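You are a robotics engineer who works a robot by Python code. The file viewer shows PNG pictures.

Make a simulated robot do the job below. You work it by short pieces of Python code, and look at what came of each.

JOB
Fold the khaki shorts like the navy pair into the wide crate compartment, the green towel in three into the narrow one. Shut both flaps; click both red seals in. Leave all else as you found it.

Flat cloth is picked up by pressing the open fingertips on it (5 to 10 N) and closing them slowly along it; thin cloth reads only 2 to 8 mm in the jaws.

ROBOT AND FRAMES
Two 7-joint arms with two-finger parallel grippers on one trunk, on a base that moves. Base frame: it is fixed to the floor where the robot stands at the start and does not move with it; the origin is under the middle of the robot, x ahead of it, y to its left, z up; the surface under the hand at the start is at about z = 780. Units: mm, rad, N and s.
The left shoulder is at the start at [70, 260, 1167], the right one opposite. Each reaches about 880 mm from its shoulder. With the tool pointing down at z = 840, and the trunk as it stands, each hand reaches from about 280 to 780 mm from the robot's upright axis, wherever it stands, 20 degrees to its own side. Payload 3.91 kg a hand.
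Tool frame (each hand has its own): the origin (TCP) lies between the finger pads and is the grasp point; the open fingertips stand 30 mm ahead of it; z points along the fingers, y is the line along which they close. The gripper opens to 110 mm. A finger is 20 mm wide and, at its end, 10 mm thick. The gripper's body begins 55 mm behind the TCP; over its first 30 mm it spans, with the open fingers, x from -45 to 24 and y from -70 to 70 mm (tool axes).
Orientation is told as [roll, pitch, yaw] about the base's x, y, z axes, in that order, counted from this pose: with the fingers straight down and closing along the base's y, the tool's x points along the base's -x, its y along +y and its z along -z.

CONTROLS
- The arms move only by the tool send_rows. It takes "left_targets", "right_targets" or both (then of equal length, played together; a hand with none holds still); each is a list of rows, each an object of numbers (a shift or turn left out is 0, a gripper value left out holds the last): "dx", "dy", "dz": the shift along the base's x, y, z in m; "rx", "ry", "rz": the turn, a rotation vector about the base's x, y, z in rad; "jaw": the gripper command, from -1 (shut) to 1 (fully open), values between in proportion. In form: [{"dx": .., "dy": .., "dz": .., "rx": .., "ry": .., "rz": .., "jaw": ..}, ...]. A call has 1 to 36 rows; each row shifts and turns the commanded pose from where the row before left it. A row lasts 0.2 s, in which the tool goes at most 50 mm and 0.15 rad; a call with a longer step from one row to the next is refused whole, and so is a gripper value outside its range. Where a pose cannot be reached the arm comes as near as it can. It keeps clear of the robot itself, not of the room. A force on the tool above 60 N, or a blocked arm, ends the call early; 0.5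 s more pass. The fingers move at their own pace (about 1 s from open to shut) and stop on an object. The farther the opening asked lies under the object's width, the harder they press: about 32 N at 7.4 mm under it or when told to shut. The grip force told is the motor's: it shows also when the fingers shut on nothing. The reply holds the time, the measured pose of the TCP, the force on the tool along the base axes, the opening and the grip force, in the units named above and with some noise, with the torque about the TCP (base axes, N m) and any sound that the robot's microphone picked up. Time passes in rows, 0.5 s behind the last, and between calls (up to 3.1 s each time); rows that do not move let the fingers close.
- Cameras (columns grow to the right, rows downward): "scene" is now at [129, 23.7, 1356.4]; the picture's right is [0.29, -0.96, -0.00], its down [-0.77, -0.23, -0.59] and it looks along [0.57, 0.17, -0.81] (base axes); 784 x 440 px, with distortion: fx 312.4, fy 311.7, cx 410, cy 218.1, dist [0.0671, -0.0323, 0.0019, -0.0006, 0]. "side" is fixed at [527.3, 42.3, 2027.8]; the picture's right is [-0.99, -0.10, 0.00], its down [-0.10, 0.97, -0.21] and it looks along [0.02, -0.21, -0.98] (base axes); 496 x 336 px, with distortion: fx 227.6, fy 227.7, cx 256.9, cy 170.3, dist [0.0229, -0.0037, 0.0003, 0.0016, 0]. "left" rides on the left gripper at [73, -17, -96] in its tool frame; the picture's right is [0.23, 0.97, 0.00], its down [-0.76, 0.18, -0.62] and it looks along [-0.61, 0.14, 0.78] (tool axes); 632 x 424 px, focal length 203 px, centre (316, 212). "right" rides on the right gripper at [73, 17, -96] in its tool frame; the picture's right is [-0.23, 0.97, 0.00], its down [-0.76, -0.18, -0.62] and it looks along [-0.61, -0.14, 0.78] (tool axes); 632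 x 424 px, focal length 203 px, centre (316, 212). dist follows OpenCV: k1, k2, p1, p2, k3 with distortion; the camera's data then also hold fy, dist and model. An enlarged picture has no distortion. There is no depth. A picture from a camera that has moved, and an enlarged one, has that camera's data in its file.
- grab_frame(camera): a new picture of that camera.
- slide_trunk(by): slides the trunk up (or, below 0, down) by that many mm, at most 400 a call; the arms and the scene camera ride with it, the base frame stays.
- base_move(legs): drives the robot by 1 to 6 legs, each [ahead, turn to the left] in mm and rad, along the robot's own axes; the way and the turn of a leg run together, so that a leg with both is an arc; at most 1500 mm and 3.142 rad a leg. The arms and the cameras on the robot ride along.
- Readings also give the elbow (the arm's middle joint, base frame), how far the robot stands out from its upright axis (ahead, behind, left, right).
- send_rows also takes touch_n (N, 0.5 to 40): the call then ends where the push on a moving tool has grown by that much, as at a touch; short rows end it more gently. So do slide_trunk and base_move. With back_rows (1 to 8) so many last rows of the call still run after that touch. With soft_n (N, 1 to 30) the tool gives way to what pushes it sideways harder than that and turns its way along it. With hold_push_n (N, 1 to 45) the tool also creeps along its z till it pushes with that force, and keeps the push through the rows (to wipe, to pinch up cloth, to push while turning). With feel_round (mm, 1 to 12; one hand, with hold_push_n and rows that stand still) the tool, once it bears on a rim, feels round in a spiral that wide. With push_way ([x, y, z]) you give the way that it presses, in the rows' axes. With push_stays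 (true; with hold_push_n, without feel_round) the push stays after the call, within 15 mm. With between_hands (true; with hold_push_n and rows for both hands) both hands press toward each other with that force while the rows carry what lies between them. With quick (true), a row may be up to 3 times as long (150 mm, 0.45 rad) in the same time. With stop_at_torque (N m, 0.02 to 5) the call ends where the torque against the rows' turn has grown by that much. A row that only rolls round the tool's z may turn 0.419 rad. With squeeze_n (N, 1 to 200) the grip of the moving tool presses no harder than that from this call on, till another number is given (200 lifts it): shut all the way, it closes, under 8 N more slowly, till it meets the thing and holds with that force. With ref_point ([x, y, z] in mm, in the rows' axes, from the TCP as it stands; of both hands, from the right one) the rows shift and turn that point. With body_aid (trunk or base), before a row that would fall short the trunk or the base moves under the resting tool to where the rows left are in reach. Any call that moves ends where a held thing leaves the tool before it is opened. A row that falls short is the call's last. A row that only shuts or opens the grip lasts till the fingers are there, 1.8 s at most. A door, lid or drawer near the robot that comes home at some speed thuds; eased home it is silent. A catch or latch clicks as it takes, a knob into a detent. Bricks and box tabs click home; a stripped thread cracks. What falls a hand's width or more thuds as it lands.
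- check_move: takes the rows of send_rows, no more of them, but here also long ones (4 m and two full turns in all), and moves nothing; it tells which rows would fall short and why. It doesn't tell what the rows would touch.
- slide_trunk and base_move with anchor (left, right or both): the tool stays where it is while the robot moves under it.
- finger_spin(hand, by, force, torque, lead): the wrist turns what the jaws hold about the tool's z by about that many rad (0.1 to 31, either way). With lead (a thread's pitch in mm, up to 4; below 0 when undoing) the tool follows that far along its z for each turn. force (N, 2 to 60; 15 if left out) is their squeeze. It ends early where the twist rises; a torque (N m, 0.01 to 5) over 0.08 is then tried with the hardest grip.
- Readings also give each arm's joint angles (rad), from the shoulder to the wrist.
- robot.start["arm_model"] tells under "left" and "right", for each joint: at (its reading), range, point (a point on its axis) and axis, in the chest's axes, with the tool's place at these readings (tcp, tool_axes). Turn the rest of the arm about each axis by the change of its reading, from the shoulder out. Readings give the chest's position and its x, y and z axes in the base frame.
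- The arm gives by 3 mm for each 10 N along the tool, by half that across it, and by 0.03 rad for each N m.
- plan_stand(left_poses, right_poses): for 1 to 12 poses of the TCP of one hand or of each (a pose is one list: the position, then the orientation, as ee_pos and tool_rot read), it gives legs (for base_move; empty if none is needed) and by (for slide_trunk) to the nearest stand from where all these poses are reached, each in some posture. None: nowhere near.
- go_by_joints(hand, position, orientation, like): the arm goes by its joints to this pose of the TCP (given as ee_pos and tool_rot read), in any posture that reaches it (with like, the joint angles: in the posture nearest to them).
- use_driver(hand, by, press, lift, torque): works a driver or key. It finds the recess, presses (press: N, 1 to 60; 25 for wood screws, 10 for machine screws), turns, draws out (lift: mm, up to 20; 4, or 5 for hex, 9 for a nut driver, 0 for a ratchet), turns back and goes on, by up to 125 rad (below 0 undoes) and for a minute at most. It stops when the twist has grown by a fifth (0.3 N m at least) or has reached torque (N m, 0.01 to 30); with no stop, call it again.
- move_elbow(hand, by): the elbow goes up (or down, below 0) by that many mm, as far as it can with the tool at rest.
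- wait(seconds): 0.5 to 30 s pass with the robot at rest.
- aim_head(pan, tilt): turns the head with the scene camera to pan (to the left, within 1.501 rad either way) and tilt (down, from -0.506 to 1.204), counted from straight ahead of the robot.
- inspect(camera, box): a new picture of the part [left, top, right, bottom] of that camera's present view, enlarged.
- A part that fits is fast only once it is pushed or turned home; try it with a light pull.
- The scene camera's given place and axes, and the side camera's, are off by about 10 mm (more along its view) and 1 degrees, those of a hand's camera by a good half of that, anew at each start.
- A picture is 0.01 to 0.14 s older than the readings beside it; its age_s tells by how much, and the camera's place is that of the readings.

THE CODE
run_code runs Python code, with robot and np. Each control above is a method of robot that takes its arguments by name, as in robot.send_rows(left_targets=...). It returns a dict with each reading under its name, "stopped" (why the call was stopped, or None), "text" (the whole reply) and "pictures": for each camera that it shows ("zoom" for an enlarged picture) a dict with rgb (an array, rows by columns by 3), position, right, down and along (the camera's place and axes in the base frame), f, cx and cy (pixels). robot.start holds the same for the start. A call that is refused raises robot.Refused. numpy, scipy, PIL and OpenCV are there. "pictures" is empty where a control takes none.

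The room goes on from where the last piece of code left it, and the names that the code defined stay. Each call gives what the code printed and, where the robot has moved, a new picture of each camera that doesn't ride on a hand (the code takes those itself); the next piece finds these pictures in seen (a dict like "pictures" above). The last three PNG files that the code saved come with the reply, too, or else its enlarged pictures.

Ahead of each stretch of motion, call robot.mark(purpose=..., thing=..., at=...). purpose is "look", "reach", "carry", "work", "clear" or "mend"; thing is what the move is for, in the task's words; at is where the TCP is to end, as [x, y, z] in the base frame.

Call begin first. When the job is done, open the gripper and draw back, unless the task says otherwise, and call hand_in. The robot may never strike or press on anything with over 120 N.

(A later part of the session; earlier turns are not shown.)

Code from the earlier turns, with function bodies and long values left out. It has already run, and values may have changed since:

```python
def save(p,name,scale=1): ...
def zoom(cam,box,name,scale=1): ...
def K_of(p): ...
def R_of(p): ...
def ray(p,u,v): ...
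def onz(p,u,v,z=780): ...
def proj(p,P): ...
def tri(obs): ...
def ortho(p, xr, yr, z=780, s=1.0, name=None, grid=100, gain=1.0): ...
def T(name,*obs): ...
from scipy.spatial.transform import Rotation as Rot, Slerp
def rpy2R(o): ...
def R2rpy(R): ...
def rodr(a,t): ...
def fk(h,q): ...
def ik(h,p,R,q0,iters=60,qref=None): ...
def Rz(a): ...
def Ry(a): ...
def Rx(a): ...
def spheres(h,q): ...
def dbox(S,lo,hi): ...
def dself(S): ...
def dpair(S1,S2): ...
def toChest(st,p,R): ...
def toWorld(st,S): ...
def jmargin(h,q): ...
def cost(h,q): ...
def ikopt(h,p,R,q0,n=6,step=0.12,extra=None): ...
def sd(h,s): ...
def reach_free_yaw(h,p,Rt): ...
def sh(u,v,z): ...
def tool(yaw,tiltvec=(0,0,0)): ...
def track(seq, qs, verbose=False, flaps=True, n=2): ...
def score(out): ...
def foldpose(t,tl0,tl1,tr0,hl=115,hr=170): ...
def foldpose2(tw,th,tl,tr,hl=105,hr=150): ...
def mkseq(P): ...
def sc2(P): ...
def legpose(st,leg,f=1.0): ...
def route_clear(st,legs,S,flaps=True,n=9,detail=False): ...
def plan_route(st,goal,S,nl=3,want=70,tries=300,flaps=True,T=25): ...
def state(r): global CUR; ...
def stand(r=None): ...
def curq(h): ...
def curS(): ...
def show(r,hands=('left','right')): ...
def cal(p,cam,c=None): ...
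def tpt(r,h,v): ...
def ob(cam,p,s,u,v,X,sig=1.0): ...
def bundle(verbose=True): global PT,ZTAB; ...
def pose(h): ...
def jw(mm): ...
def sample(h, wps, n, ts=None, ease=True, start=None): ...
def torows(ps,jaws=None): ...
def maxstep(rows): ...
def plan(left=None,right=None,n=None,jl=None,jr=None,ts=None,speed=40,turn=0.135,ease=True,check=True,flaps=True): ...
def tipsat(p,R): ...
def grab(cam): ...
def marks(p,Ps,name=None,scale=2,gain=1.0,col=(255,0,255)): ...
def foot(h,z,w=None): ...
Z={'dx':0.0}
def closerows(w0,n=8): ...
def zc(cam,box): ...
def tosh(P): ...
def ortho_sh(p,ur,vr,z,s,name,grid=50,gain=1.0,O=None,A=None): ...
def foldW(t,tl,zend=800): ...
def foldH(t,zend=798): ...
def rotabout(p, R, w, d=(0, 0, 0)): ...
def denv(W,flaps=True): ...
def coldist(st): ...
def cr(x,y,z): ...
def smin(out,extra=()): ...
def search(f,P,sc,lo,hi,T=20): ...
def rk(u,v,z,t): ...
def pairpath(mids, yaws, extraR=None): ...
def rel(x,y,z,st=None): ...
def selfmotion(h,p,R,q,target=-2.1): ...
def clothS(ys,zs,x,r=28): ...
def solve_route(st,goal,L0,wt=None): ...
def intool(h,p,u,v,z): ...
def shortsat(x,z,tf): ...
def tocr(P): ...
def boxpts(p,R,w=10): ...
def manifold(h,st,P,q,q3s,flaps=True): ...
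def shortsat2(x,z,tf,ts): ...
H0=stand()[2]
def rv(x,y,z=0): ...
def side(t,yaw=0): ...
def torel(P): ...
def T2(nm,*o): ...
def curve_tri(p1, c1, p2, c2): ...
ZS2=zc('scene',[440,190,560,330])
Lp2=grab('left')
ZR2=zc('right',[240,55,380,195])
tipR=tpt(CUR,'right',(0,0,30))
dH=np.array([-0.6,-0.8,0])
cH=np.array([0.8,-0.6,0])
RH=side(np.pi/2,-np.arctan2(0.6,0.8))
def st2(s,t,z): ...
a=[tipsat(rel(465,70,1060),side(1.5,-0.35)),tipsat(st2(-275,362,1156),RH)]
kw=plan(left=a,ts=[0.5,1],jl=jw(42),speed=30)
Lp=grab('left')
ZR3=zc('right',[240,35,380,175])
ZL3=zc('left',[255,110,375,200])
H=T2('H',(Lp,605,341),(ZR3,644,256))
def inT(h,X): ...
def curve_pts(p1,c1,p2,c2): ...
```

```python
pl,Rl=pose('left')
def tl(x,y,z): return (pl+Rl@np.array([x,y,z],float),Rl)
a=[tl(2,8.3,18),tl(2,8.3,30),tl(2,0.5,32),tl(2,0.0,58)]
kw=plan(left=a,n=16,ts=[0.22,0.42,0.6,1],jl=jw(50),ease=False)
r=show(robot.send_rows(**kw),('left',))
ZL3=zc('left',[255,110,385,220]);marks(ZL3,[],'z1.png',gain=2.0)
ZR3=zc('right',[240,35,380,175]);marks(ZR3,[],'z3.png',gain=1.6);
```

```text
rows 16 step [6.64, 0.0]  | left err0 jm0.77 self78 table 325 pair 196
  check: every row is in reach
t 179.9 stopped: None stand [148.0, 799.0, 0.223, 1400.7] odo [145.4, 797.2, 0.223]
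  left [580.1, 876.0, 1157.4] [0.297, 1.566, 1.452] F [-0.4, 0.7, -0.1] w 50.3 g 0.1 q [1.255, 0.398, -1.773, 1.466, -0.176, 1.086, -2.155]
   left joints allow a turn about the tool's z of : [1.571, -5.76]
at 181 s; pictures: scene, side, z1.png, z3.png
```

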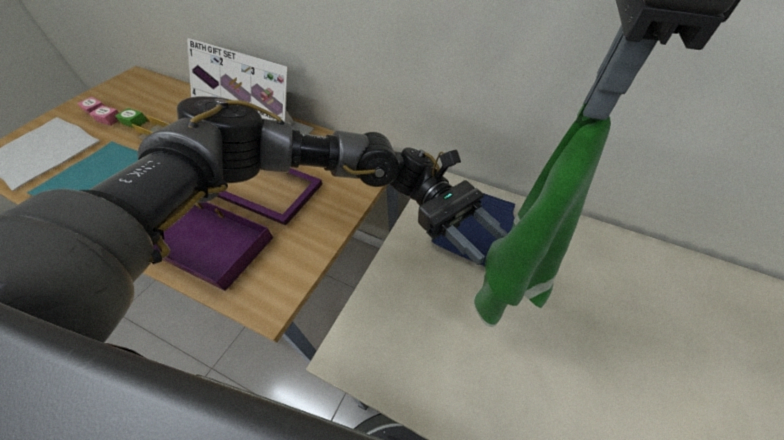

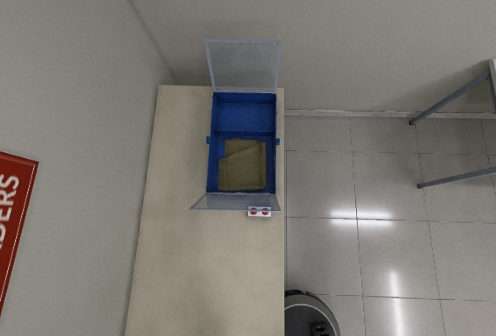

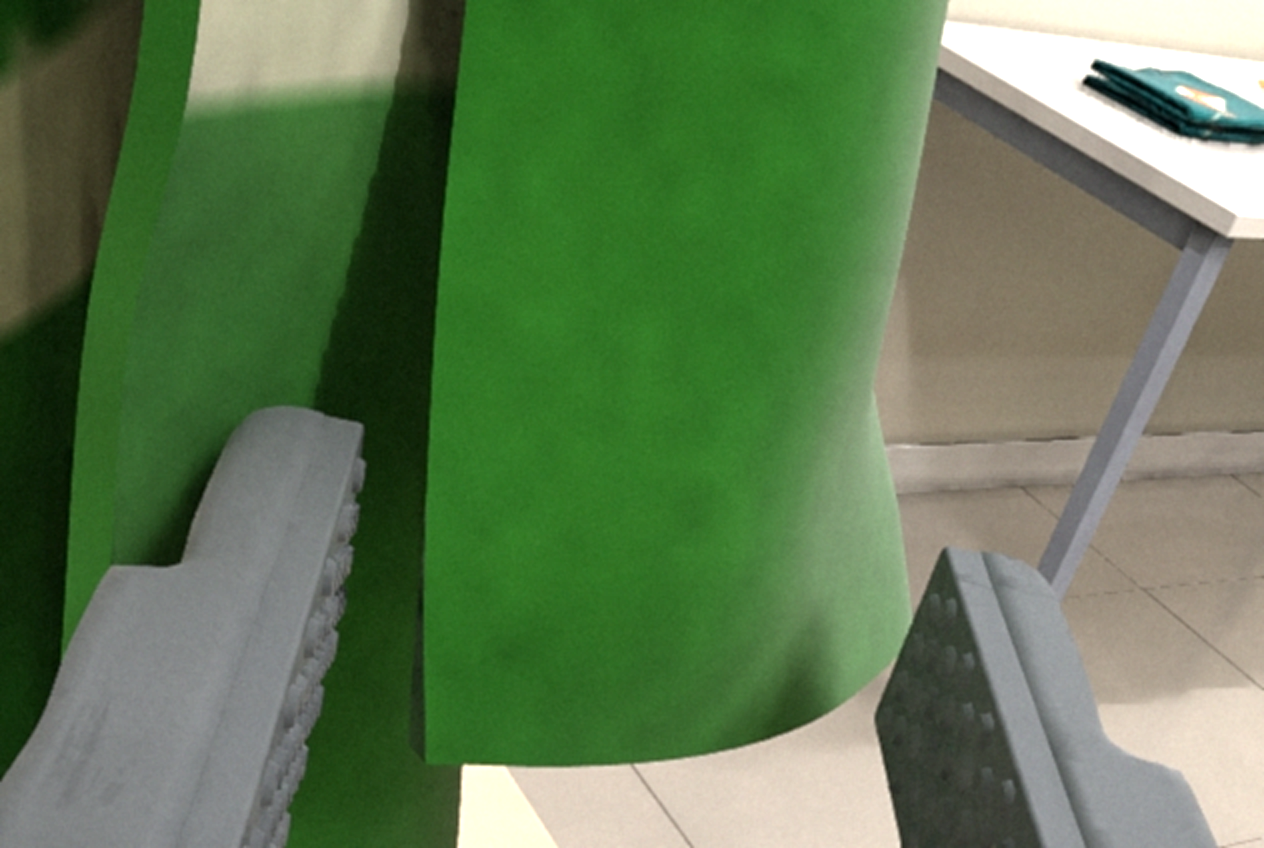

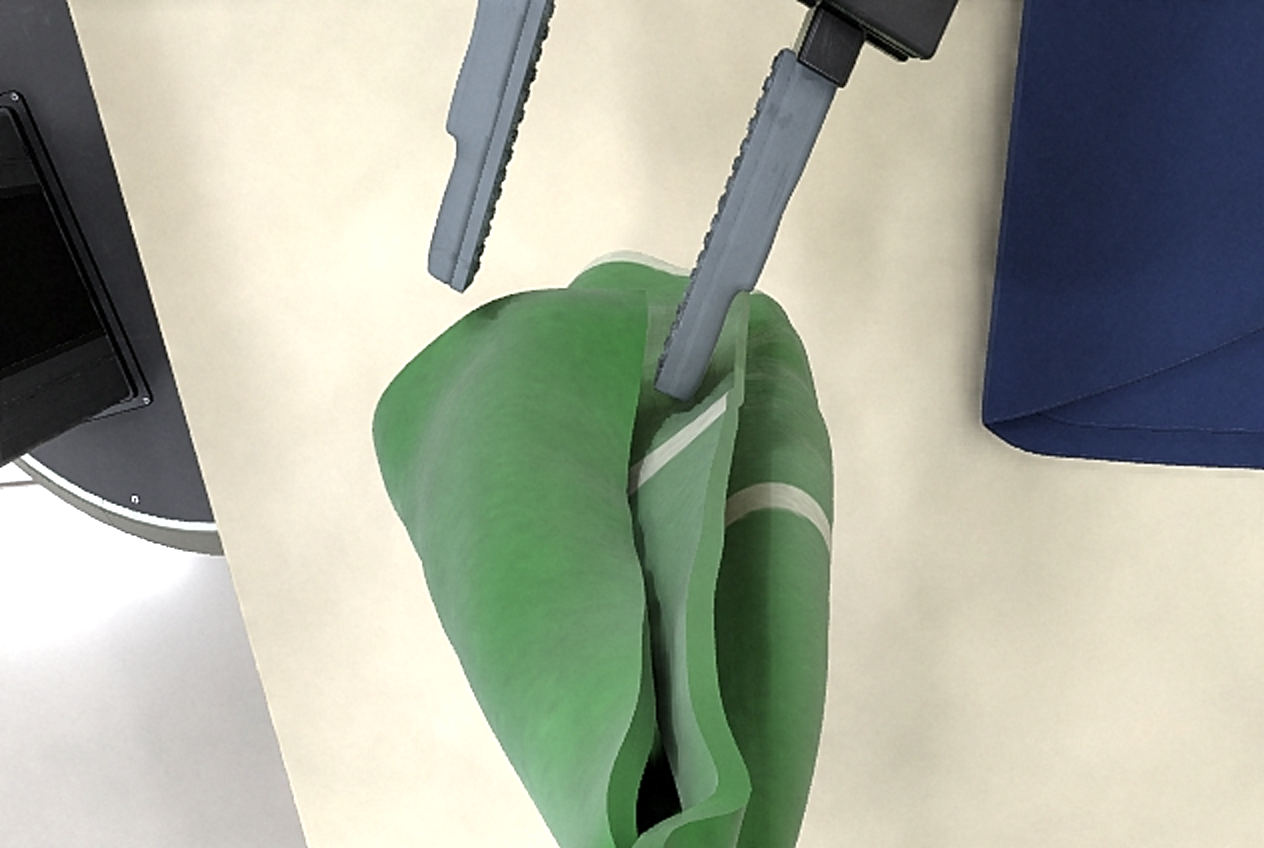

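```python
H=T2('H',(ZL3,426,764),(ZR3,644,290)); h=inT('left',H); print(h)
pl,Rl=pose('left')
dz=float(np.clip(h[2]-6,0,14))
a=[tl(0,4,dz*0.7),tl(0,5,dz),tl(0,2,dz+1)]
kw=plan(left=a,n=7,ts=[0.3,0.5,1],jl=[None,None,None,jw(40),jw(28),jw(18),-1.0],ease=False)
kw['left_targets']+=[Z]*3
r=show(robot.send_rows(**kw),('left',))
ZL3=zc('left',[255,110,385,220]);marks(ZL3,[],'z1.png',gain=2.0)
ZR3=zc('right',[240,35,380,175]);marks(ZR3,[],'z3.png',gain=1.6);
```

```text
H [ 444.1  -40.4 1147.3] [0.1 0.1] from tip 260
[-10.  -16.4  12.6]
rows 7 step [3.37, 0.0]  | left err0 jm0.79 self77 table 326 pair 192
  check: every row is in reach
t 194.2 stopped: None stand [148.0, 799.1, 0.223, 1400.7] odo [145.4, 797.2, 0.223]
  left [575.6, 869.9, 1157.0] [-1.292, 1.569, -0.134] F [-0.4, 0.2, -0.1] w 3.3 g 31.8 q [1.246, 0.396, -1.77, 1.482, -0.173, 1.066, -2.155]
   left_mean force : [-0.07, 0.22, -0.09]
   right_mean force : [-0.46, -0.25, -0.9]
   left joints allow a turn about the tool's z of : [1.571, -5.76]
at 195 s; pictures: scene, side, z1.png, z3.png
```

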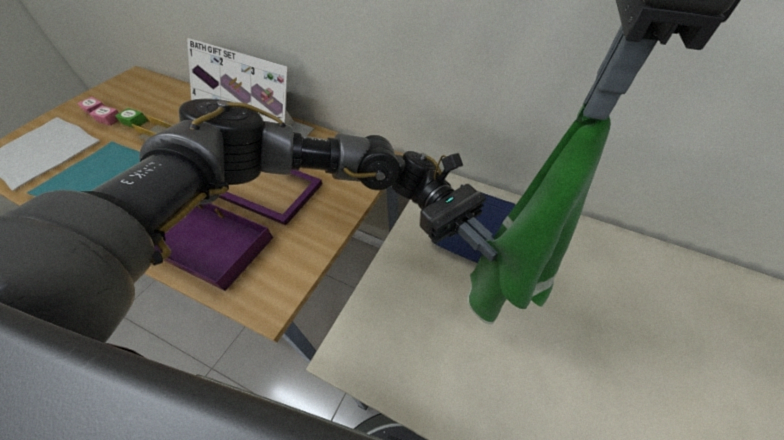

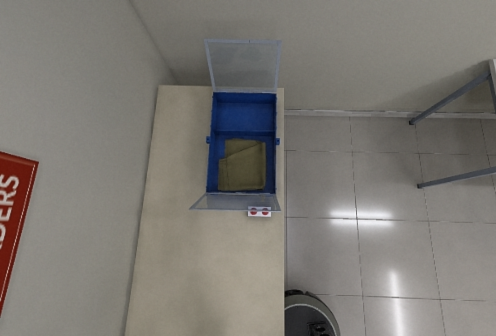

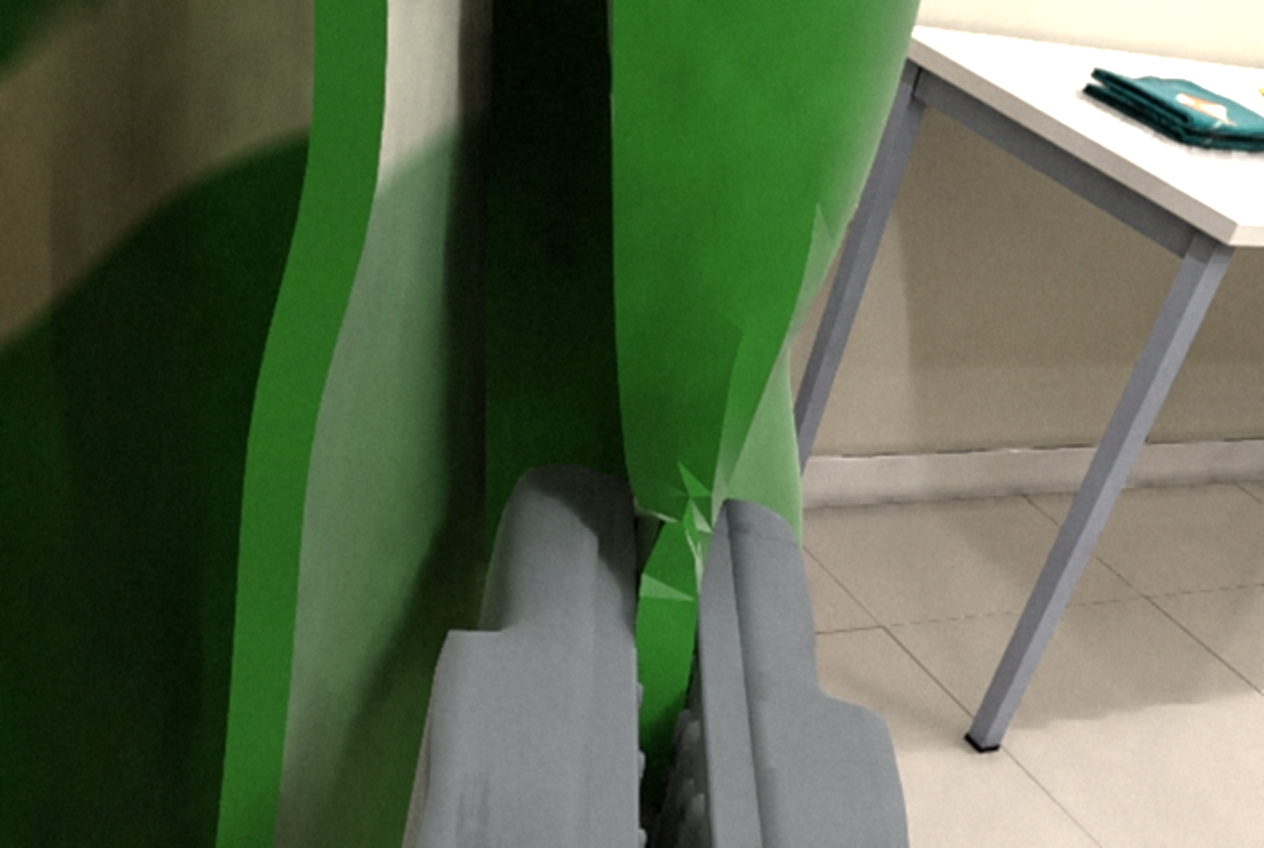

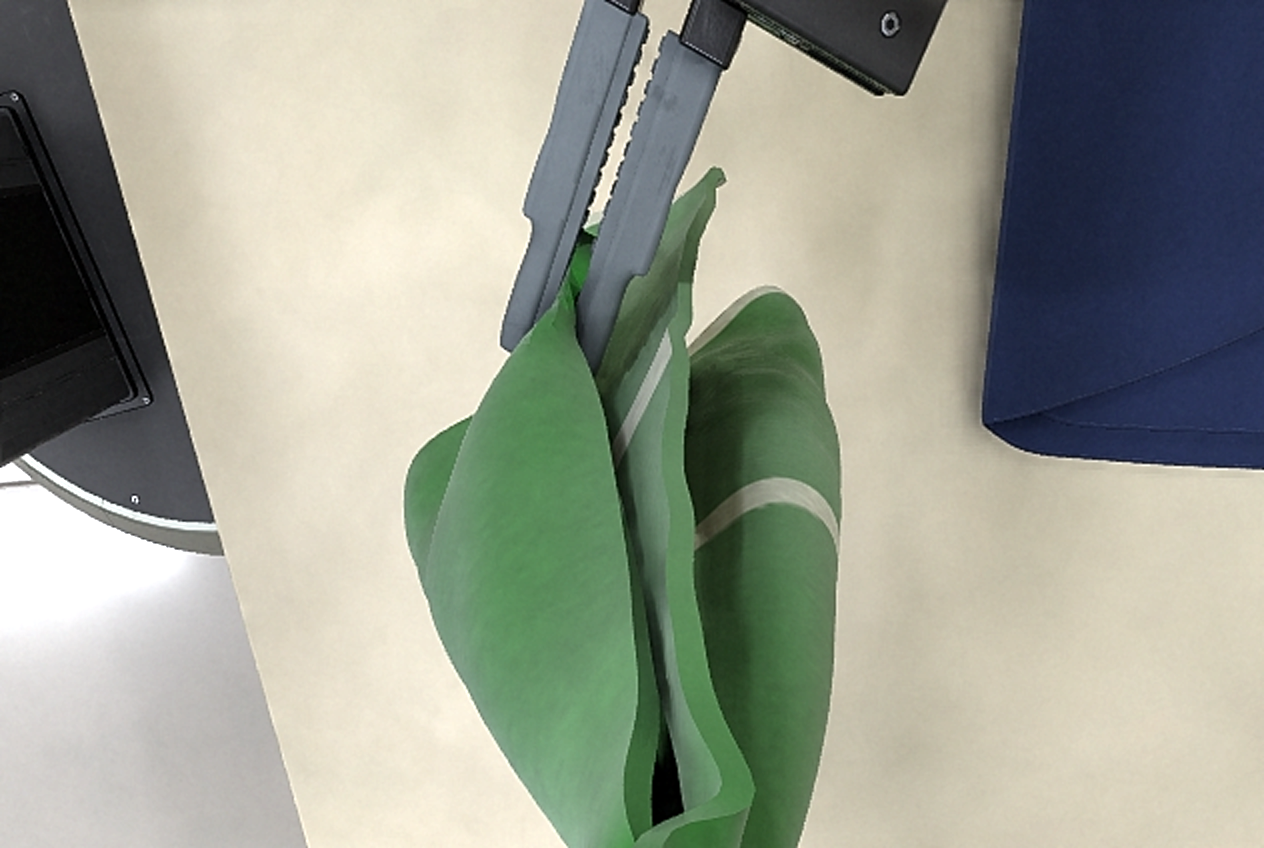

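```python
pl,Rl=pose('left');pr,Rr=pose('right')
gl=tpt(CUR,'left',(0,0,22));gr=tpt(CUR,'right',(0,0,26)); print(torel(gl),torel(gr),np.linalg.norm(gl-gr))
a=[];b=[];M0=(gl+gr)/2;M1=rel(460,0,1305); d0=(gr-gl)/np.linalg.norm(gr-gl); d1=rv(0,-1)
ax=np.cross(d0,d1);an=np.arctan2(np.linalg.norm(ax),d0@d1);ax/=np.linalg.norm(ax)
for f in np.linspace(0,1,7)[1:]:
    d=Rot.from_rotvec(ax*an*f).as_matrix()@d0; M=M0+(M1-M0)*f; D=248-14*np.sin(np.pi*min(f*1.15,1))-6*f
    RL=side(np.pi/2*(1-f),-0.6435*(1-min(1,f*1.6))); RR=Rz(-np.pi*f)@Rr
    a.append((M-d*D/2-22*RL[:,2],RL));b.append((M+d*D/2-26*RR[:,2],RR))
kw=plan(left=a,right=b,n=32)
o=track([(stand(),{'left':x,'right':y}) for x,y in zip(a,b)],{h:curq(h) for h in ('left','right')},True,n=3)
```

```text
[ 419.6  -43.4 1157. ] [ 440.4  -79.9 1408.3] 254.80089842314572
rows 32 step [9.43, 0.13]  | left err0 jm0.37 self54 table 329 | right err0 jm0.34 self39 wall 369 pair 90
  check: every row is in reach
l e0 j4 0.75 self94 table373 q[ 1.4  0.6 -1.8  1.8 -0.3  0.7 -2.1] | r e0 j5 0.37 self44 wall411 q[ 2.6  0.2 -2.   1.8 -1.1  0.9 -1. ] pair 174
l e0 j4 0.53 self103 table420 q[ 1.6  0.7 -1.8  2.  -0.4  0.4 -2. ] | r e0 j5 0.38 self47 wall382 q[ 2.5  0.2 -2.   1.8 -1.1  0.8 -0.5] pair 167
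l e0 j4 0.40 self105 wall433 q[ 1.6  0.7 -1.6  2.1 -0.8  0.2 -1.7] | r e0 j5 0.41 self50 wall370 q[ 2.5  0.2 -2.1  1.9 -1.1  0.8  0. ] pair 138
l e0 j4 0.37 self98 wall438 q[ 1.8  0.6 -1.6  2.1 -1.   0.2 -1.5] | r e0 j5 0.44 self51 wall378 q[ 2.5  0.3 -2.1  1.9 -1.   0.8  0.6] pair 114
l e0 j4 0.45 self80 wall431 q[ 2.2  0.5 -1.9  2.1 -1.   0.4 -1.4] | r e0 j5 0.39 self54 wall402 q[ 2.4  0.3 -2.1  1.9 -1.1  0.7  1.1] pair 104
l e0 j5 0.44 self54 wall422 q[ 2.4  0.3 -2.1  2.  -1.   0.6 -1.5] | r e0 j5 0.44 self53 wall387 q[ 2.4  0.3 -2.1  1.9 -1.   0.6  1.7] pair 90
at 195 s; pictures: scene, side
```

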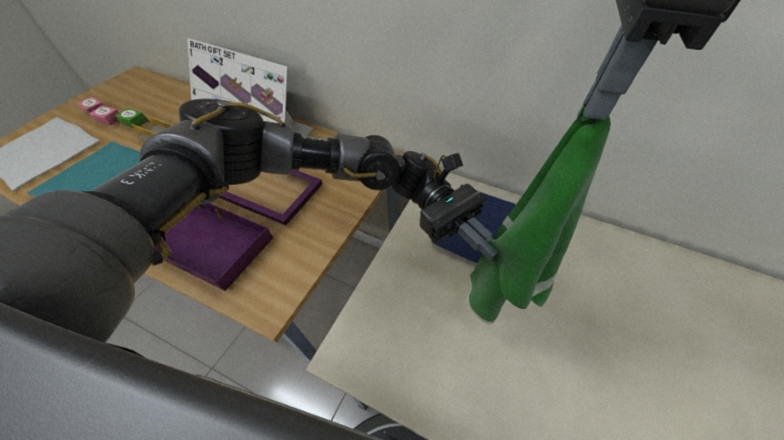

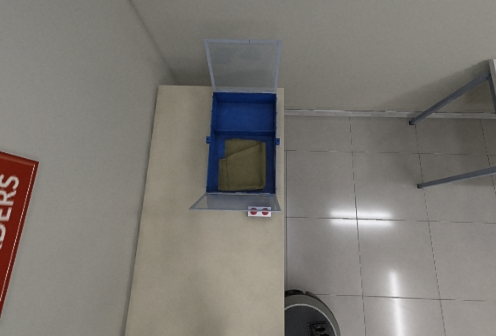

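```python
robot.mark(purpose='work',thing='green towel, spread it by its short edge',at=a[-1][0].tolist())
r=show(robot.send_rows(**kw))
```

```text
t 201.9 stopped: None stand [148.2, 798.7, 0.223, 1400.3] odo [145.4, 797.2, 0.223]
  left [569.4, 1019.0, 1327.8] [0.003, -0.002, 1.791] F [-0.7, -0.2, -0.8] w 3.3 g 31.9 q [2.279, 0.3, -1.916, 1.934, -1.215, 0.592, -1.524]
  right [623.4, 782.3, 1331.0] [0.003, 0.002, 1.801] F [-0.2, -0.4, -0.4] w 3.3 g 32.1 q [2.306, 0.291, -1.946, 1.932, -1.183, 0.607, 1.618]
   left joints allow a turn about the tool's z of : [1.571, -4.538]
   right joints allow a turn about the tool's z of : [1.396, -4.712]
at 202 s; pictures: scene, side
```

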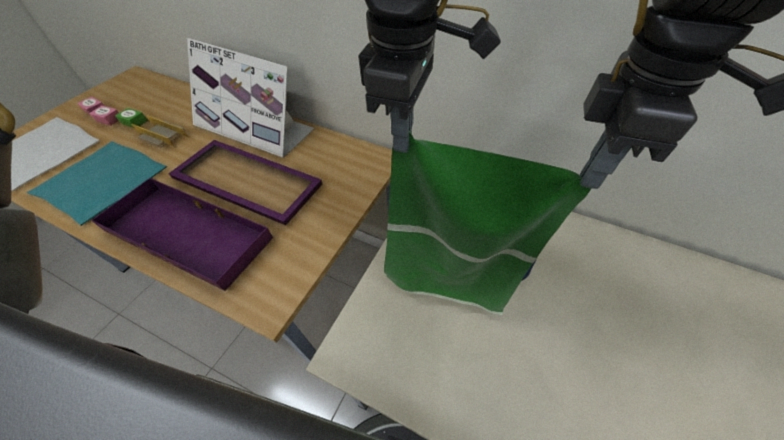

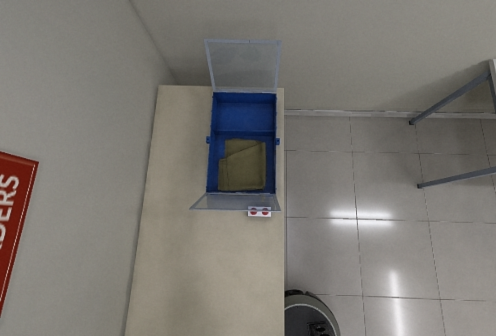

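```python
ZS=zc('scene',[330,100,680,380]);marks(ZS,[],'z1.png',gain=1.6)
Lp=grab('left');Rp=grab('right');marks(Lp,[],'z2.png',gain=1.6);marks(Rp,[],'z3.png',gain=1.4);
```

```text
at 205 s; pictures: z1.png, z2.png, z3.png
```

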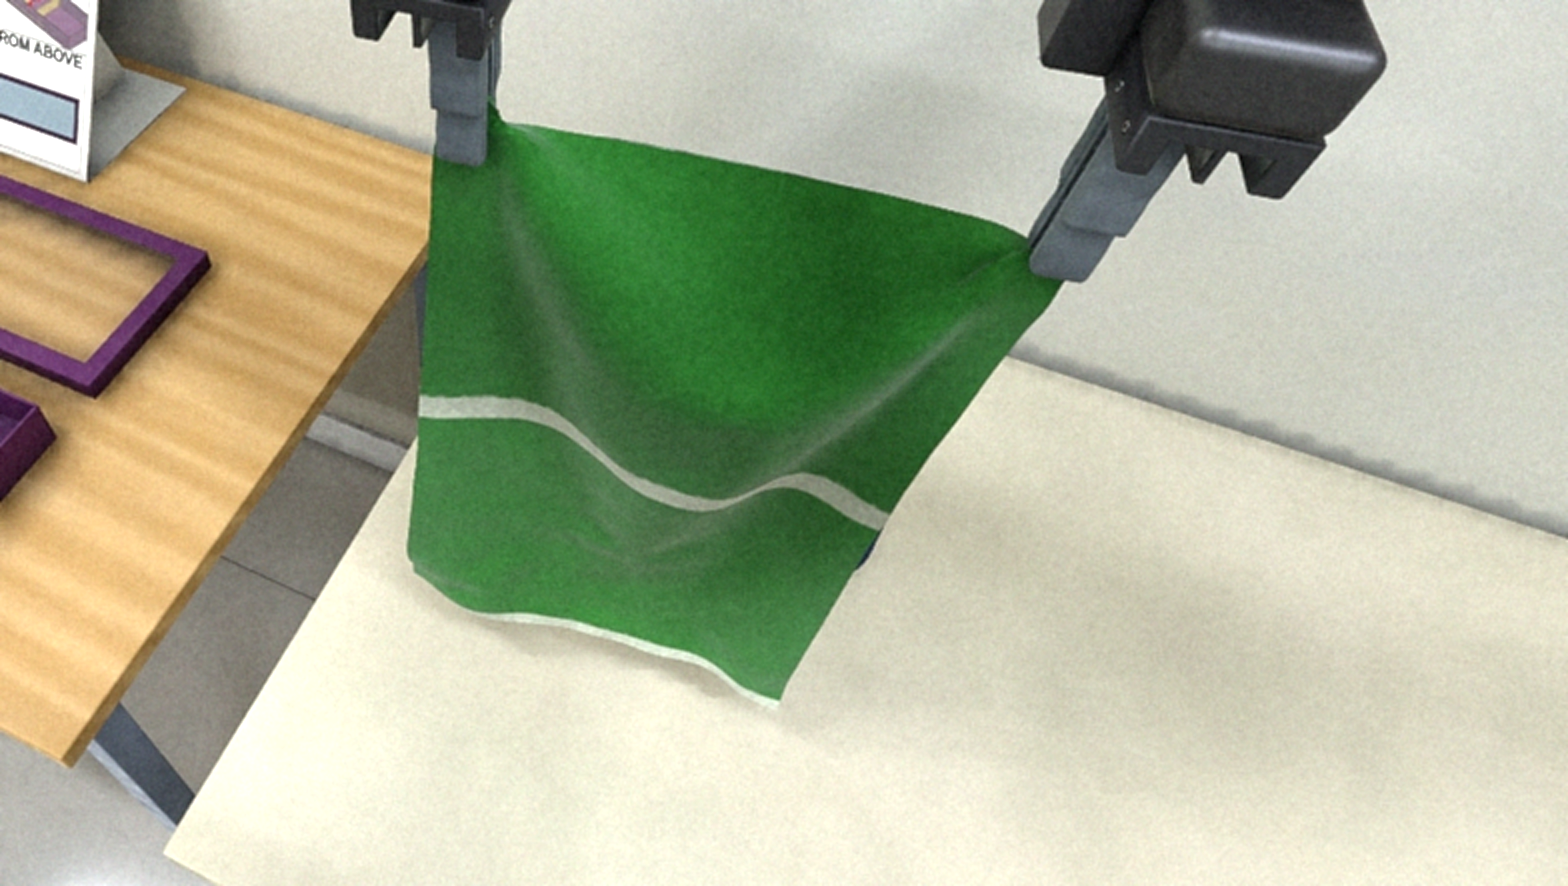

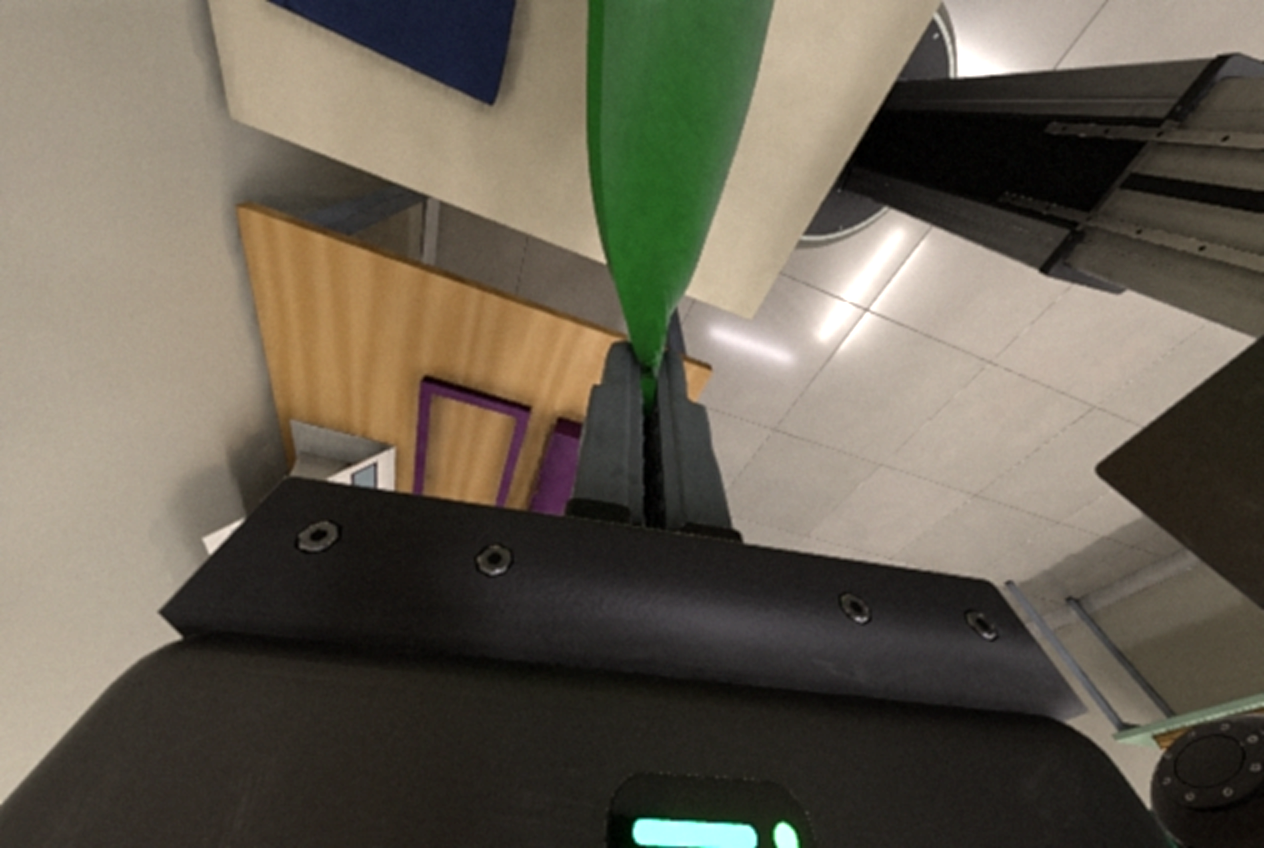

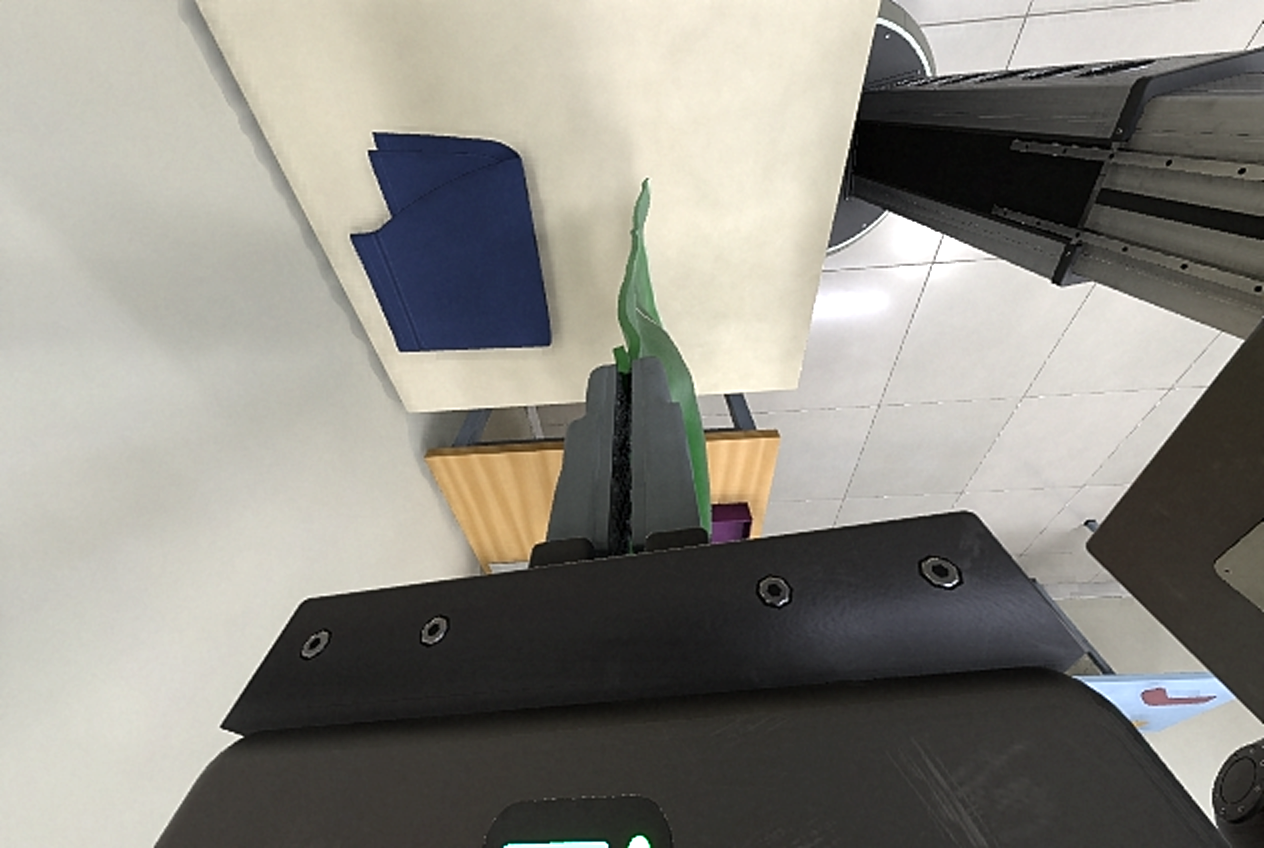

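```python
tipR=tpt(CUR,'right',(0,0,30))
T2('G',(ZS,779,706),(Rp,646,180))
def onx(p,u,v,x):
    o=torel(p['position']); w=Rz(stand()[2]).T@ray(p,u/2,v/2); return o+w*(x-o[0])/w[0]
for nm,u,v in (('K',414,572),('stripeL',420,407),('stripeR',883,520),('top mid',760,167),('edgeL',433,160),('edgeR',1057,283)): print(nm,onx(ZS,u,v,462))
stT=(148.2,798.7,-0.45,stand()[3])
def lay(x,z,t,D=262,st=None):
    st=st or stand(); Y=Rz(st[2])[:,1]; R=tool(st[2]+np.pi/2,-Y*t)
    return tipsat(rel(x,D/2,z,st),R),tipsat(rel(x,-D/2,z-2,st),R)
WL=[lay(*w,st=stT) for w in ((620,1295,0.3),(790,1275,0.62),(770,1238,0.58),(700,1185,0.45),(560,1050,0.35),(440,925,0.45),(360,845,0.6),(328,812,0.7))]
o=track([(stT,{'left':x,'right':y}) for x,y in WL],{h:curq(h) for h in ('left','right')},True,n=3)
```

```text
G [ 439.7 -121.3  848. ] [2.4 2.4] from tip 453
K [462.  170.3 850.2]
stripeL [ 462.   154.3 1084.5]
stripeR [ 462.  -121.4 1087.1]
top mid [ 462.    -0.8 1315. ]
edgeL [ 462.   138.9 1283. ]
edgeR [ 462.  -127.2 1286.4]
l e0 j5 0.38 self52 wall285 q[ 2.2  0.2 -2.1  1.6 -1.1  0.4 -1.8] | r e0 j3 0.40 self51 lflap410 q[ 2.3  0.2 -2.2  1.6 -1.   0.4  1.4] pair 110
l e0 j5 0.44 self51 wall169 q[ 1.9  0.1 -2.   1.  -1.   0.1 -2.2] | r e0 j5 0.46 self51 wall300 q[ 2.   0.1 -2.1  1.  -1.   0.1  1. ] pair 110
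l e0 j5 0.44 self55 wall182 q[ 1.9  0.1 -2.   1.1 -1.   0.  -2.1] | r e0 j5 0.41 self56 wall314 q[ 1.9  0.1 -2.   1.1 -1.1 -0.   1. ] pair 110
l e0 j5 0.42 self61 wall230 q[ 1.9  0.2 -2.1  1.4 -1.  -0.  -1.9] | r e0 j5 0.45 self60 lflap329 q[ 1.9  0.2 -2.1  1.4 -1.   0.   1.2] pair 110
l e0 j5 0.42 self70 table318 q[ 1.7  0.3 -2.1  1.8 -1.1 -0.3 -1.6] | r e0 j3 0.44 self69 table316 q[ 1.7  0.3 -2.1  1.8 -1.  -0.3  1.5] pair 110
l e0 j5 0.30 self62 table185 q[ 1.4  0.2 -2.2  2.  -1.2 -0.9 -1.3] | r e0 j5 0.33 self61 table183 q[ 1.4  0.2 -2.2  2.  -1.1 -0.9  1.9] pair 110
l e30 j3 0.04 self24 table96 q[ 1.1 -0.2 -2.5  1.9 -1.4 -1.2 -0.6] | r e22 j3 0.04 self25 table94 q[ 1.1 -0.1 -2.5  1.9 -1.4 -1.2  2.5] pair 30
l e0 j5 0.32 self48 table49 q[ 0.8  0.2 -2.1  1.8 -1.1 -1.6 -1.5] | r e0 j5 0.32 self47 table53 q[ 0.8  0.2 -2.1  1.8 -1.1 -1.6  1.7] pair 110
at 205 s; pictures: none, as the robot has not moved
```

```python
import inspect as _i
print(stand())
```

```text
(148.2, 798.7, 0.2233436336165185, 1400.3)
at 205 s; pictures: none, as the robot has not moved
```

```python
ps=grab('scene');pd=grab('side')
marks(ps,[],'a.png',scale=2); marks(pd,[],'b.png',scale=3)
```

```text
at 205 s; pictures: a.png, b.png
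```

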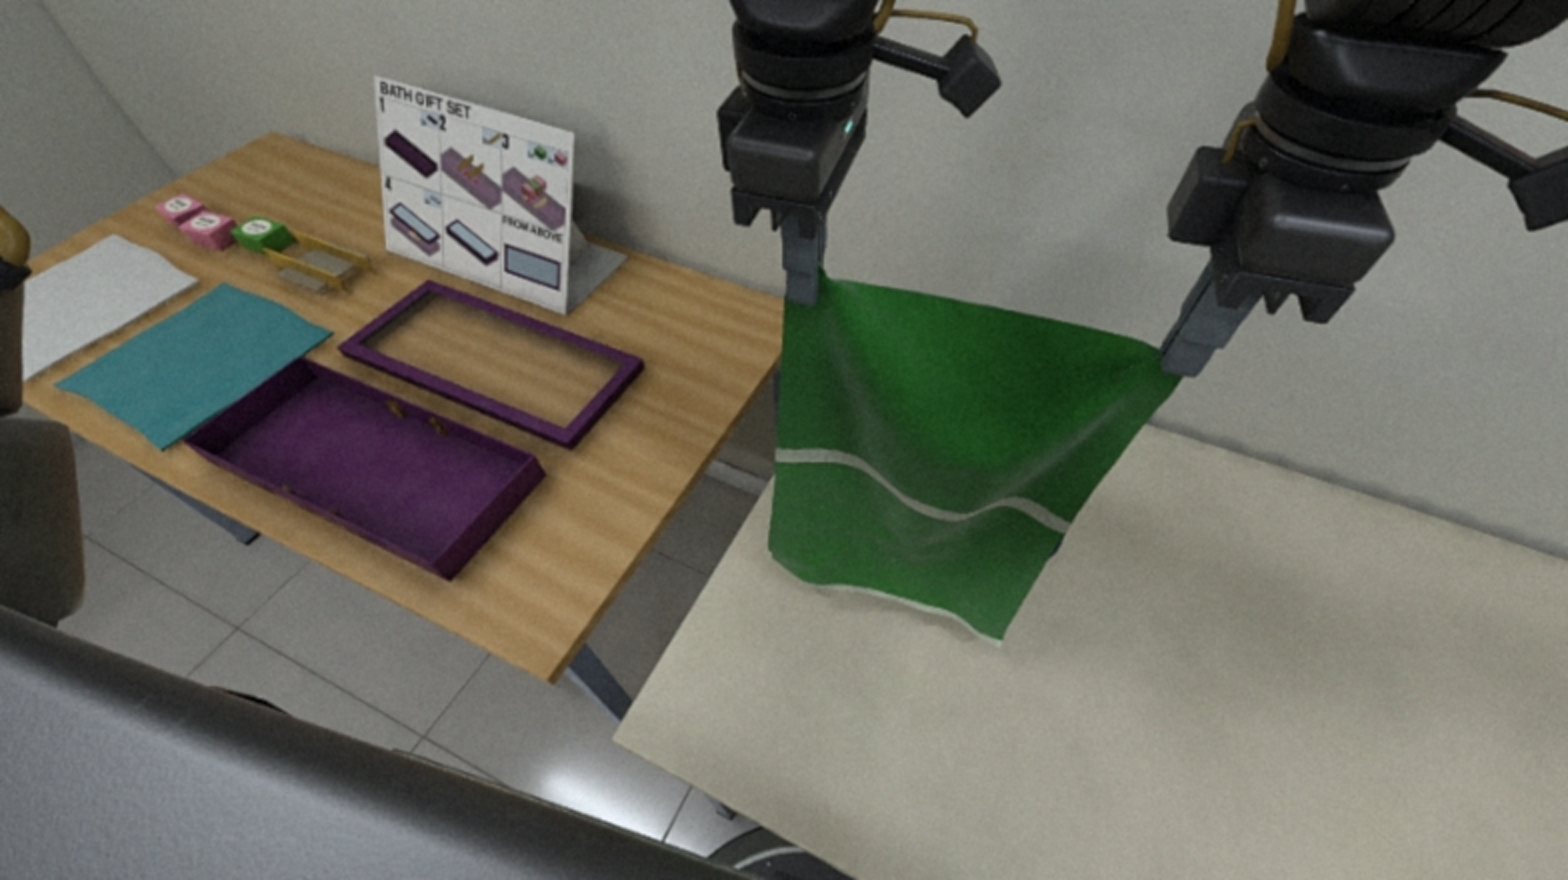

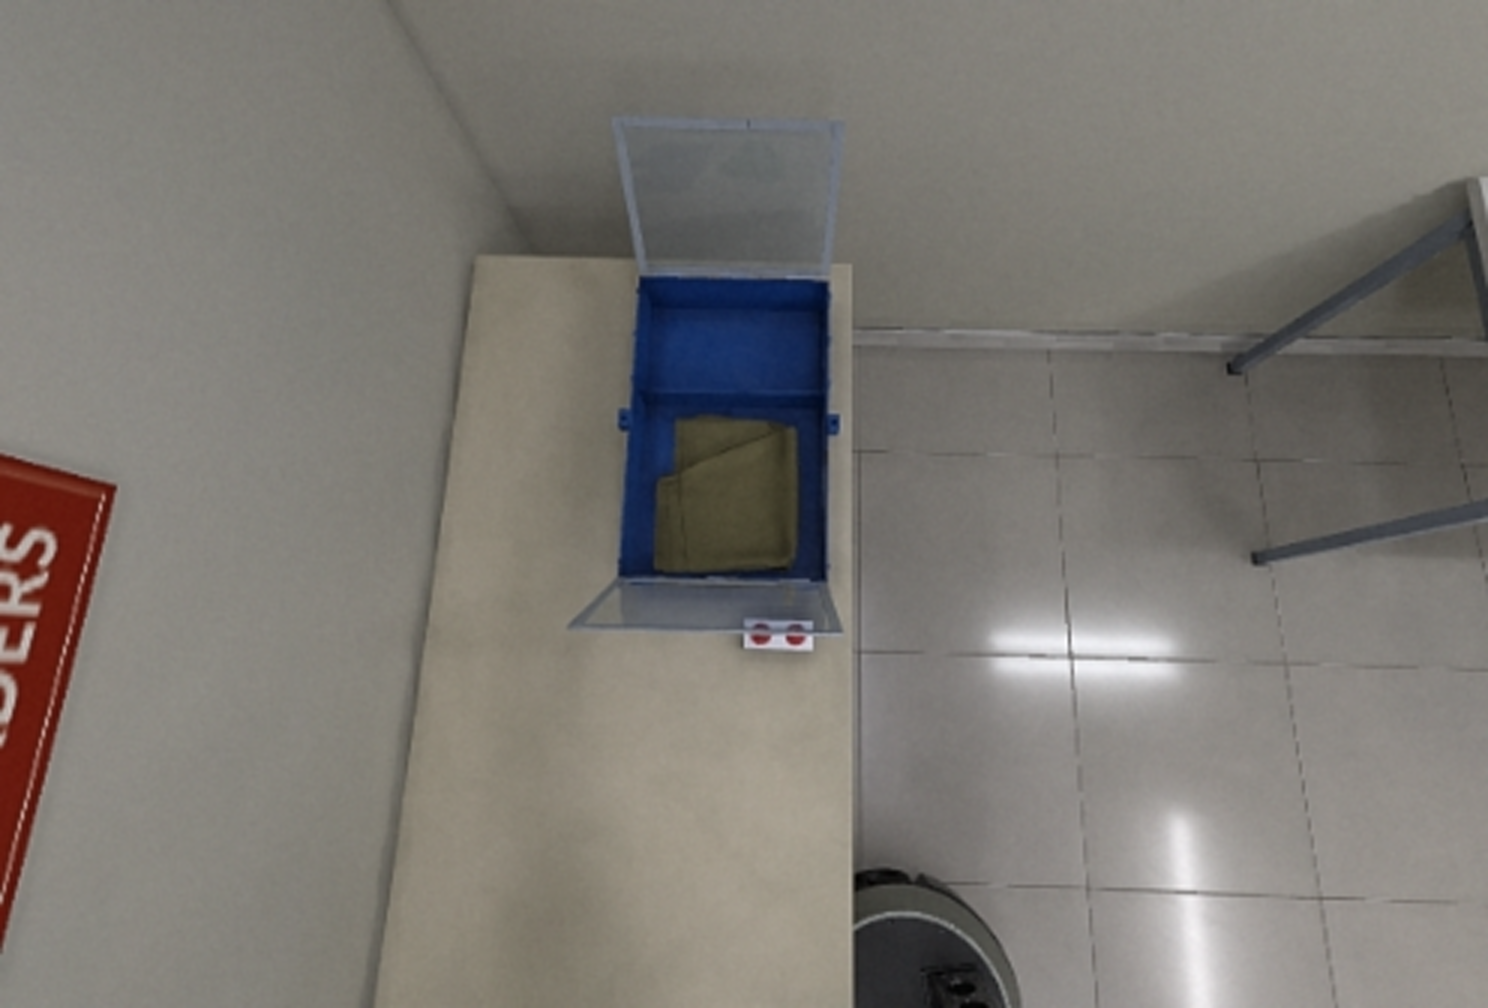

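```python
st=stand(); S=curS()
print(route_clear(st,[[0,-0.673]],S,detail=True))
st2=legpose(st,[0,-0.673])
wp=[(620,1295,.3),(790,1275,.62),(770,1238,.58),(700,1185,.45),(560,1050,.35),(440,925,.45),(365,848,.55),(335,812,.62)]
seq=[]
prev=(460,1298,0)
for w in wp:
    for f in np.linspace(0,1,5)[1:]:
        x,z,t=np.array(prev)*(1-f)+np.array(w)*f
        l,r_=lay(x,z,t,st=st2); seq.append((st2,{'left':l,'right':r_}))
    prev=w
out,qs=track(seq,{h:curq(h) for h in ('left','right')},verbose=True,n=1)
```

```text
[(np.float64(52.94232324158611), 'legs', array([ 148.2,  798.7,    0.1, 1400.3])), (np.float64(52.94232324158611), 'legs', array([ 148.2,  798.7,    0.1, 1400.3])), (np.float64(52.94232324158611), 'legs', array([ 148.2,  798.7,   -0. , 1400.3])), (np.float64(52.94232324158611), 'legs', array([ 148.2,  798.7,   -0.1, 1400.3])), (np.float64(52.94232324158611), 'legs', array([ 148.2,  798.7,   -0.2, 1400.3])), (np.float64(52.94232324158611), 'legs', array([ 148.2,  798.7,   -0.3, 1400.3])), (np.float64(52.94232324158611), 'legs', array([ 148.2,  798.7,   -0.4, 1400.3])), (np.float64(52.94232324158611), 'legs', array([ 148.2,  798.7,   -0.5, 1400.3]))]
l e0 j5 0.33 self57 wall367 q[ 2.3  0.3 -2.   1.9 -1.1  0.5 -1.6] | r e0 j5 0.37 self56 lflap461 q[ 2.3  0.3 -2.1  1.9 -1.1  0.5  1.6] pair 110
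l e0 j3 0.42 self52 wall339 q[ 2.3  0.2 -2.1  1.8 -1.   0.5 -1.6] | r e0 j5 0.38 self54 lflap446 q[ 2.3  0.2 -2.1  1.8 -1.1  0.5  1.5] pair 110
l e0 j5 0.36 self53 wall312 q[ 2.3  0.2 -2.1  1.7 -1.1  0.4 -1.7] | r e0 j5 0.40 self52 lflap429 q[ 2.3  0.2 -2.1  1.7 -1.1  0.4  1.4] pair 110
l e0 j5 0.39 self52 wall285 q[ 2.2  0.2 -2.1  1.6 -1.1  0.4 -1.8] | r e0 j5 0.35 self53 lflap410 q[ 2.2  0.2 -2.1  1.6 -1.1  0.3  1.3] pair 110
l e0 j5 0.37 self53 wall256 q[ 2.2  0.2 -2.1  1.4 -1.1  0.3 -1.9] | r e0 j5 0.40 self52 wall387 q[ 2.2  0.2 -2.1  1.5 -1.1  0.3  1.3] pair 110
l e0 j3 0.42 self51 wall227 q[ 2.1  0.2 -2.1  1.3 -1.   0.2 -1.9] | r e0 j5 0.39 self53 wall358 q[ 2.1  0.2 -2.1  1.3 -1.1  0.2  1.2] pair 110
l e0 j5 0.43 self52 wall198 q[ 2.   0.1 -2.1  1.2 -1.   0.1 -2. ] | r e0 j5 0.40 self53 wall329 q[ 2.   0.1 -2.1  1.2 -1.1  0.1  1.1] pair 110
l e0 j5 0.46 self51 wall169 q[ 2.   0.1 -2.1  1.  -1.   0.1 -2.2] | r e0 j5 0.43 self52 wall300 q[ 1.9  0.1 -2.   1.  -1.   0.   1. ] pair 110
l e0 j5 0.41 self53 wall172 q[ 1.9  0.1 -2.   1.  -1.1  0.  -2.2] | r e0 j5 0.43 self53 wall303 q[ 1.9  0.1 -2.   1.  -1.   0.   1. ] pair 110
l e0 j5 0.41 self54 wall175 q[ 1.9  0.1 -2.   1.  -1.1  0.  -2.2] | r e0 j5 0.43 self54 wall307 q[ 1.9  0.1 -2.   1.  -1.   0.   1. ] pair 110
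l e0 j5 0.41 self55 wall179 q[ 1.9  0.1 -2.   1.1 -1.1 -0.  -2.2] | r e0 j5 0.43 self55 wall310 q[ 1.9  0.1 -2.   1.1 -1.   0.   1. ] pair 110
l e0 j5 0.41 self56 wall182 q[ 1.9  0.1 -2.   1.1 -1.1 -0.  -2.2] | r e0 j5 0.43 self56 wall314 q[ 1.9  0.1 -2.   1.1 -1.  -0.   1. ] pair 110
l e0 j5 0.44 self57 wall194 q[ 1.9  0.2 -2.1  1.2 -1.   0.  -2.1] | r e0 j5 0.41 self58 lflap325 q[ 1.9  0.2 -2.   1.2 -1.1 -0.   1. ] pair 110
l e0 j5 0.42 self59 wall206 q[ 1.9  0.2 -2.   1.2 -1.  -0.  -2. ] | r e0 j5 0.45 self58 lflap326 q[ 1.9  0.2 -2.1  1.2 -1.   0.   1.1] pair 110
l e0 j3 0.46 self59 wall218 q[ 1.9  0.2 -2.1  1.3 -1.   0.  -2. ] | r e0 j5 0.43 self60 lflap328 q[ 1.9  0.2 -2.1  1.3 -1.  -0.   1.2] pair 110
l e0 j5 0.45 self60 wall230 q[ 1.9  0.2 -2.1  1.4 -1.   0.  -1.9] | r e0 j3 0.43 self59 lflap329 q[ 1.9  0.2 -2.1  1.4 -1.   0.   1.2] pair 110
l e0 j5 0.45 self64 wall258 q[ 1.9  0.2 -2.1  1.5 -1.  -0.1 -1.8] | r e0 j3 0.43 self63 lflap333 q[ 1.9  0.2 -2.1  1.5 -1.  -0.1  1.3] pair 110
l e0 j5 0.45 self67 wall286 q[ 1.9  0.2 -2.1  1.6 -1.  -0.1 -1.7] | r e0 j3 0.43 self66 lflap341 q[ 1.9  0.2 -2.1  1.7 -1.  -0.1  1.4] pair 110
l e0 j5 0.45 self68 wall314 q[ 1.8  0.3 -2.1  1.8 -1.  -0.2 -1.7] | r e0 j3 0.41 self67 table348 q[ 1.8  0.2 -2.2  1.8 -1.  -0.2  1.5] pair 110
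l e0 j3 0.43 self69 table318 q[ 1.8  0.3 -2.1  1.8 -1.  -0.3 -1.6] | r e0 j5 0.41 self70 table316 q[ 1.7  0.3 -2.1  1.8 -1.1 -0.3  1.5] pair 110
l e0 j3 0.40 self69 table285 q[ 1.7  0.2 -2.2  1.9 -1.  -0.4 -1.5] | r e0 j5 0.42 self70 table283 q[ 1.7  0.3 -2.1  1.9 -1.1 -0.5  1.6] pair 110
l e0 j5 0.37 self69 table252 q[ 1.6  0.2 -2.1  2.  -1.1 -0.6 -1.4] | r e0 j3 0.39 self68 table250 q[ 1.6  0.2 -2.2  2.  -1.1 -0.6  1.7] pair 110
l e0 j5 0.36 self66 table219 q[ 1.5  0.2 -2.2  2.  -1.1 -0.7 -1.4] | r e0 j3 0.34 self65 table217 q[ 1.5  0.2 -2.2  2.  -1.1 -0.7  1.8] pair 110
l e0 j3 0.32 self61 table185 q[ 1.4  0.2 -2.2  2.  -1.1 -0.9 -1.3] | r e0 j5 0.30 self62 table183 q[ 1.4  0.2 -2.2  2.  -1.2 -0.9  1.9] pair 110
l e0 j3 0.28 self56 table164 q[ 1.4  0.1 -2.3  2.  -1.2 -1.  -1.2] | r e0 j5 0.27 self58 table162 q[ 1.3  0.1 -2.2  2.  -1.2 -1.   1.9] pair 110
l e0 j5 0.19 self54 table143 q[ 1.2  0.1 -2.2  2.  -1.3 -1.1 -1.1] | r e0 j5 0.23 self53 table141 q[ 1.3  0.1 -2.3  2.  -1.2 -1.1  2. ] pair 108
l e0 j5 0.14 self48 table121 q[ 1.2  0.1 -2.3  2.  -1.3 -1.1 -1. ] | r e0 j5 0.12 self49 table119 q[ 1.1  0.1 -2.2  2.  -1.3 -1.2  2.1] pair 97
l e0 j5 0.04 self43 table99 q[ 1.1  0.1 -2.3  1.9 -1.4 -1.2 -1. ] | r e0 j5 0.04 self45 table97 q[ 1.   0.1 -2.2  1.9 -1.4 -1.2  2.1] pair 87
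l e0 j5 0.04 self36 table89 q[ 1.1  0.  -2.4  1.9 -1.4 -1.2 -0.8] | r e0 j5 0.04 self39 table87 q[ 1.   0.  -2.3  1.9 -1.4 -1.3  2.2] pair 73
l e0 j5 0.04 self28 table78 q[ 1.1 -0.1 -2.5  1.9 -1.4 -1.2 -0.7] | r e0 j5 0.04 self30 table76 q[ 1.1 -0.  -2.5  1.9 -1.4 -1.2  2.4] pair 58
l e3 j3 0.04 self25 table67 q[ 1.  -0.1 -2.5  1.8 -1.4 -1.2 -0.7] | r e13 j3 0.04 self23 table68 q[ 1.  -0.1 -2.5  1.8 -1.4 -1.2  2.5] pair 48
l e26 j3 0.04 self20 table59 q[ 1.  -0.1 -2.5  1.8 -1.4 -1.3 -0.7] | r e19 j3 0.04 self21 table58 q[ 1.  -0.1 -2.5  1.8 -1.4 -1.3  2.5] pair 35
at 205 s; pictures: none, as the robot has not moved
```

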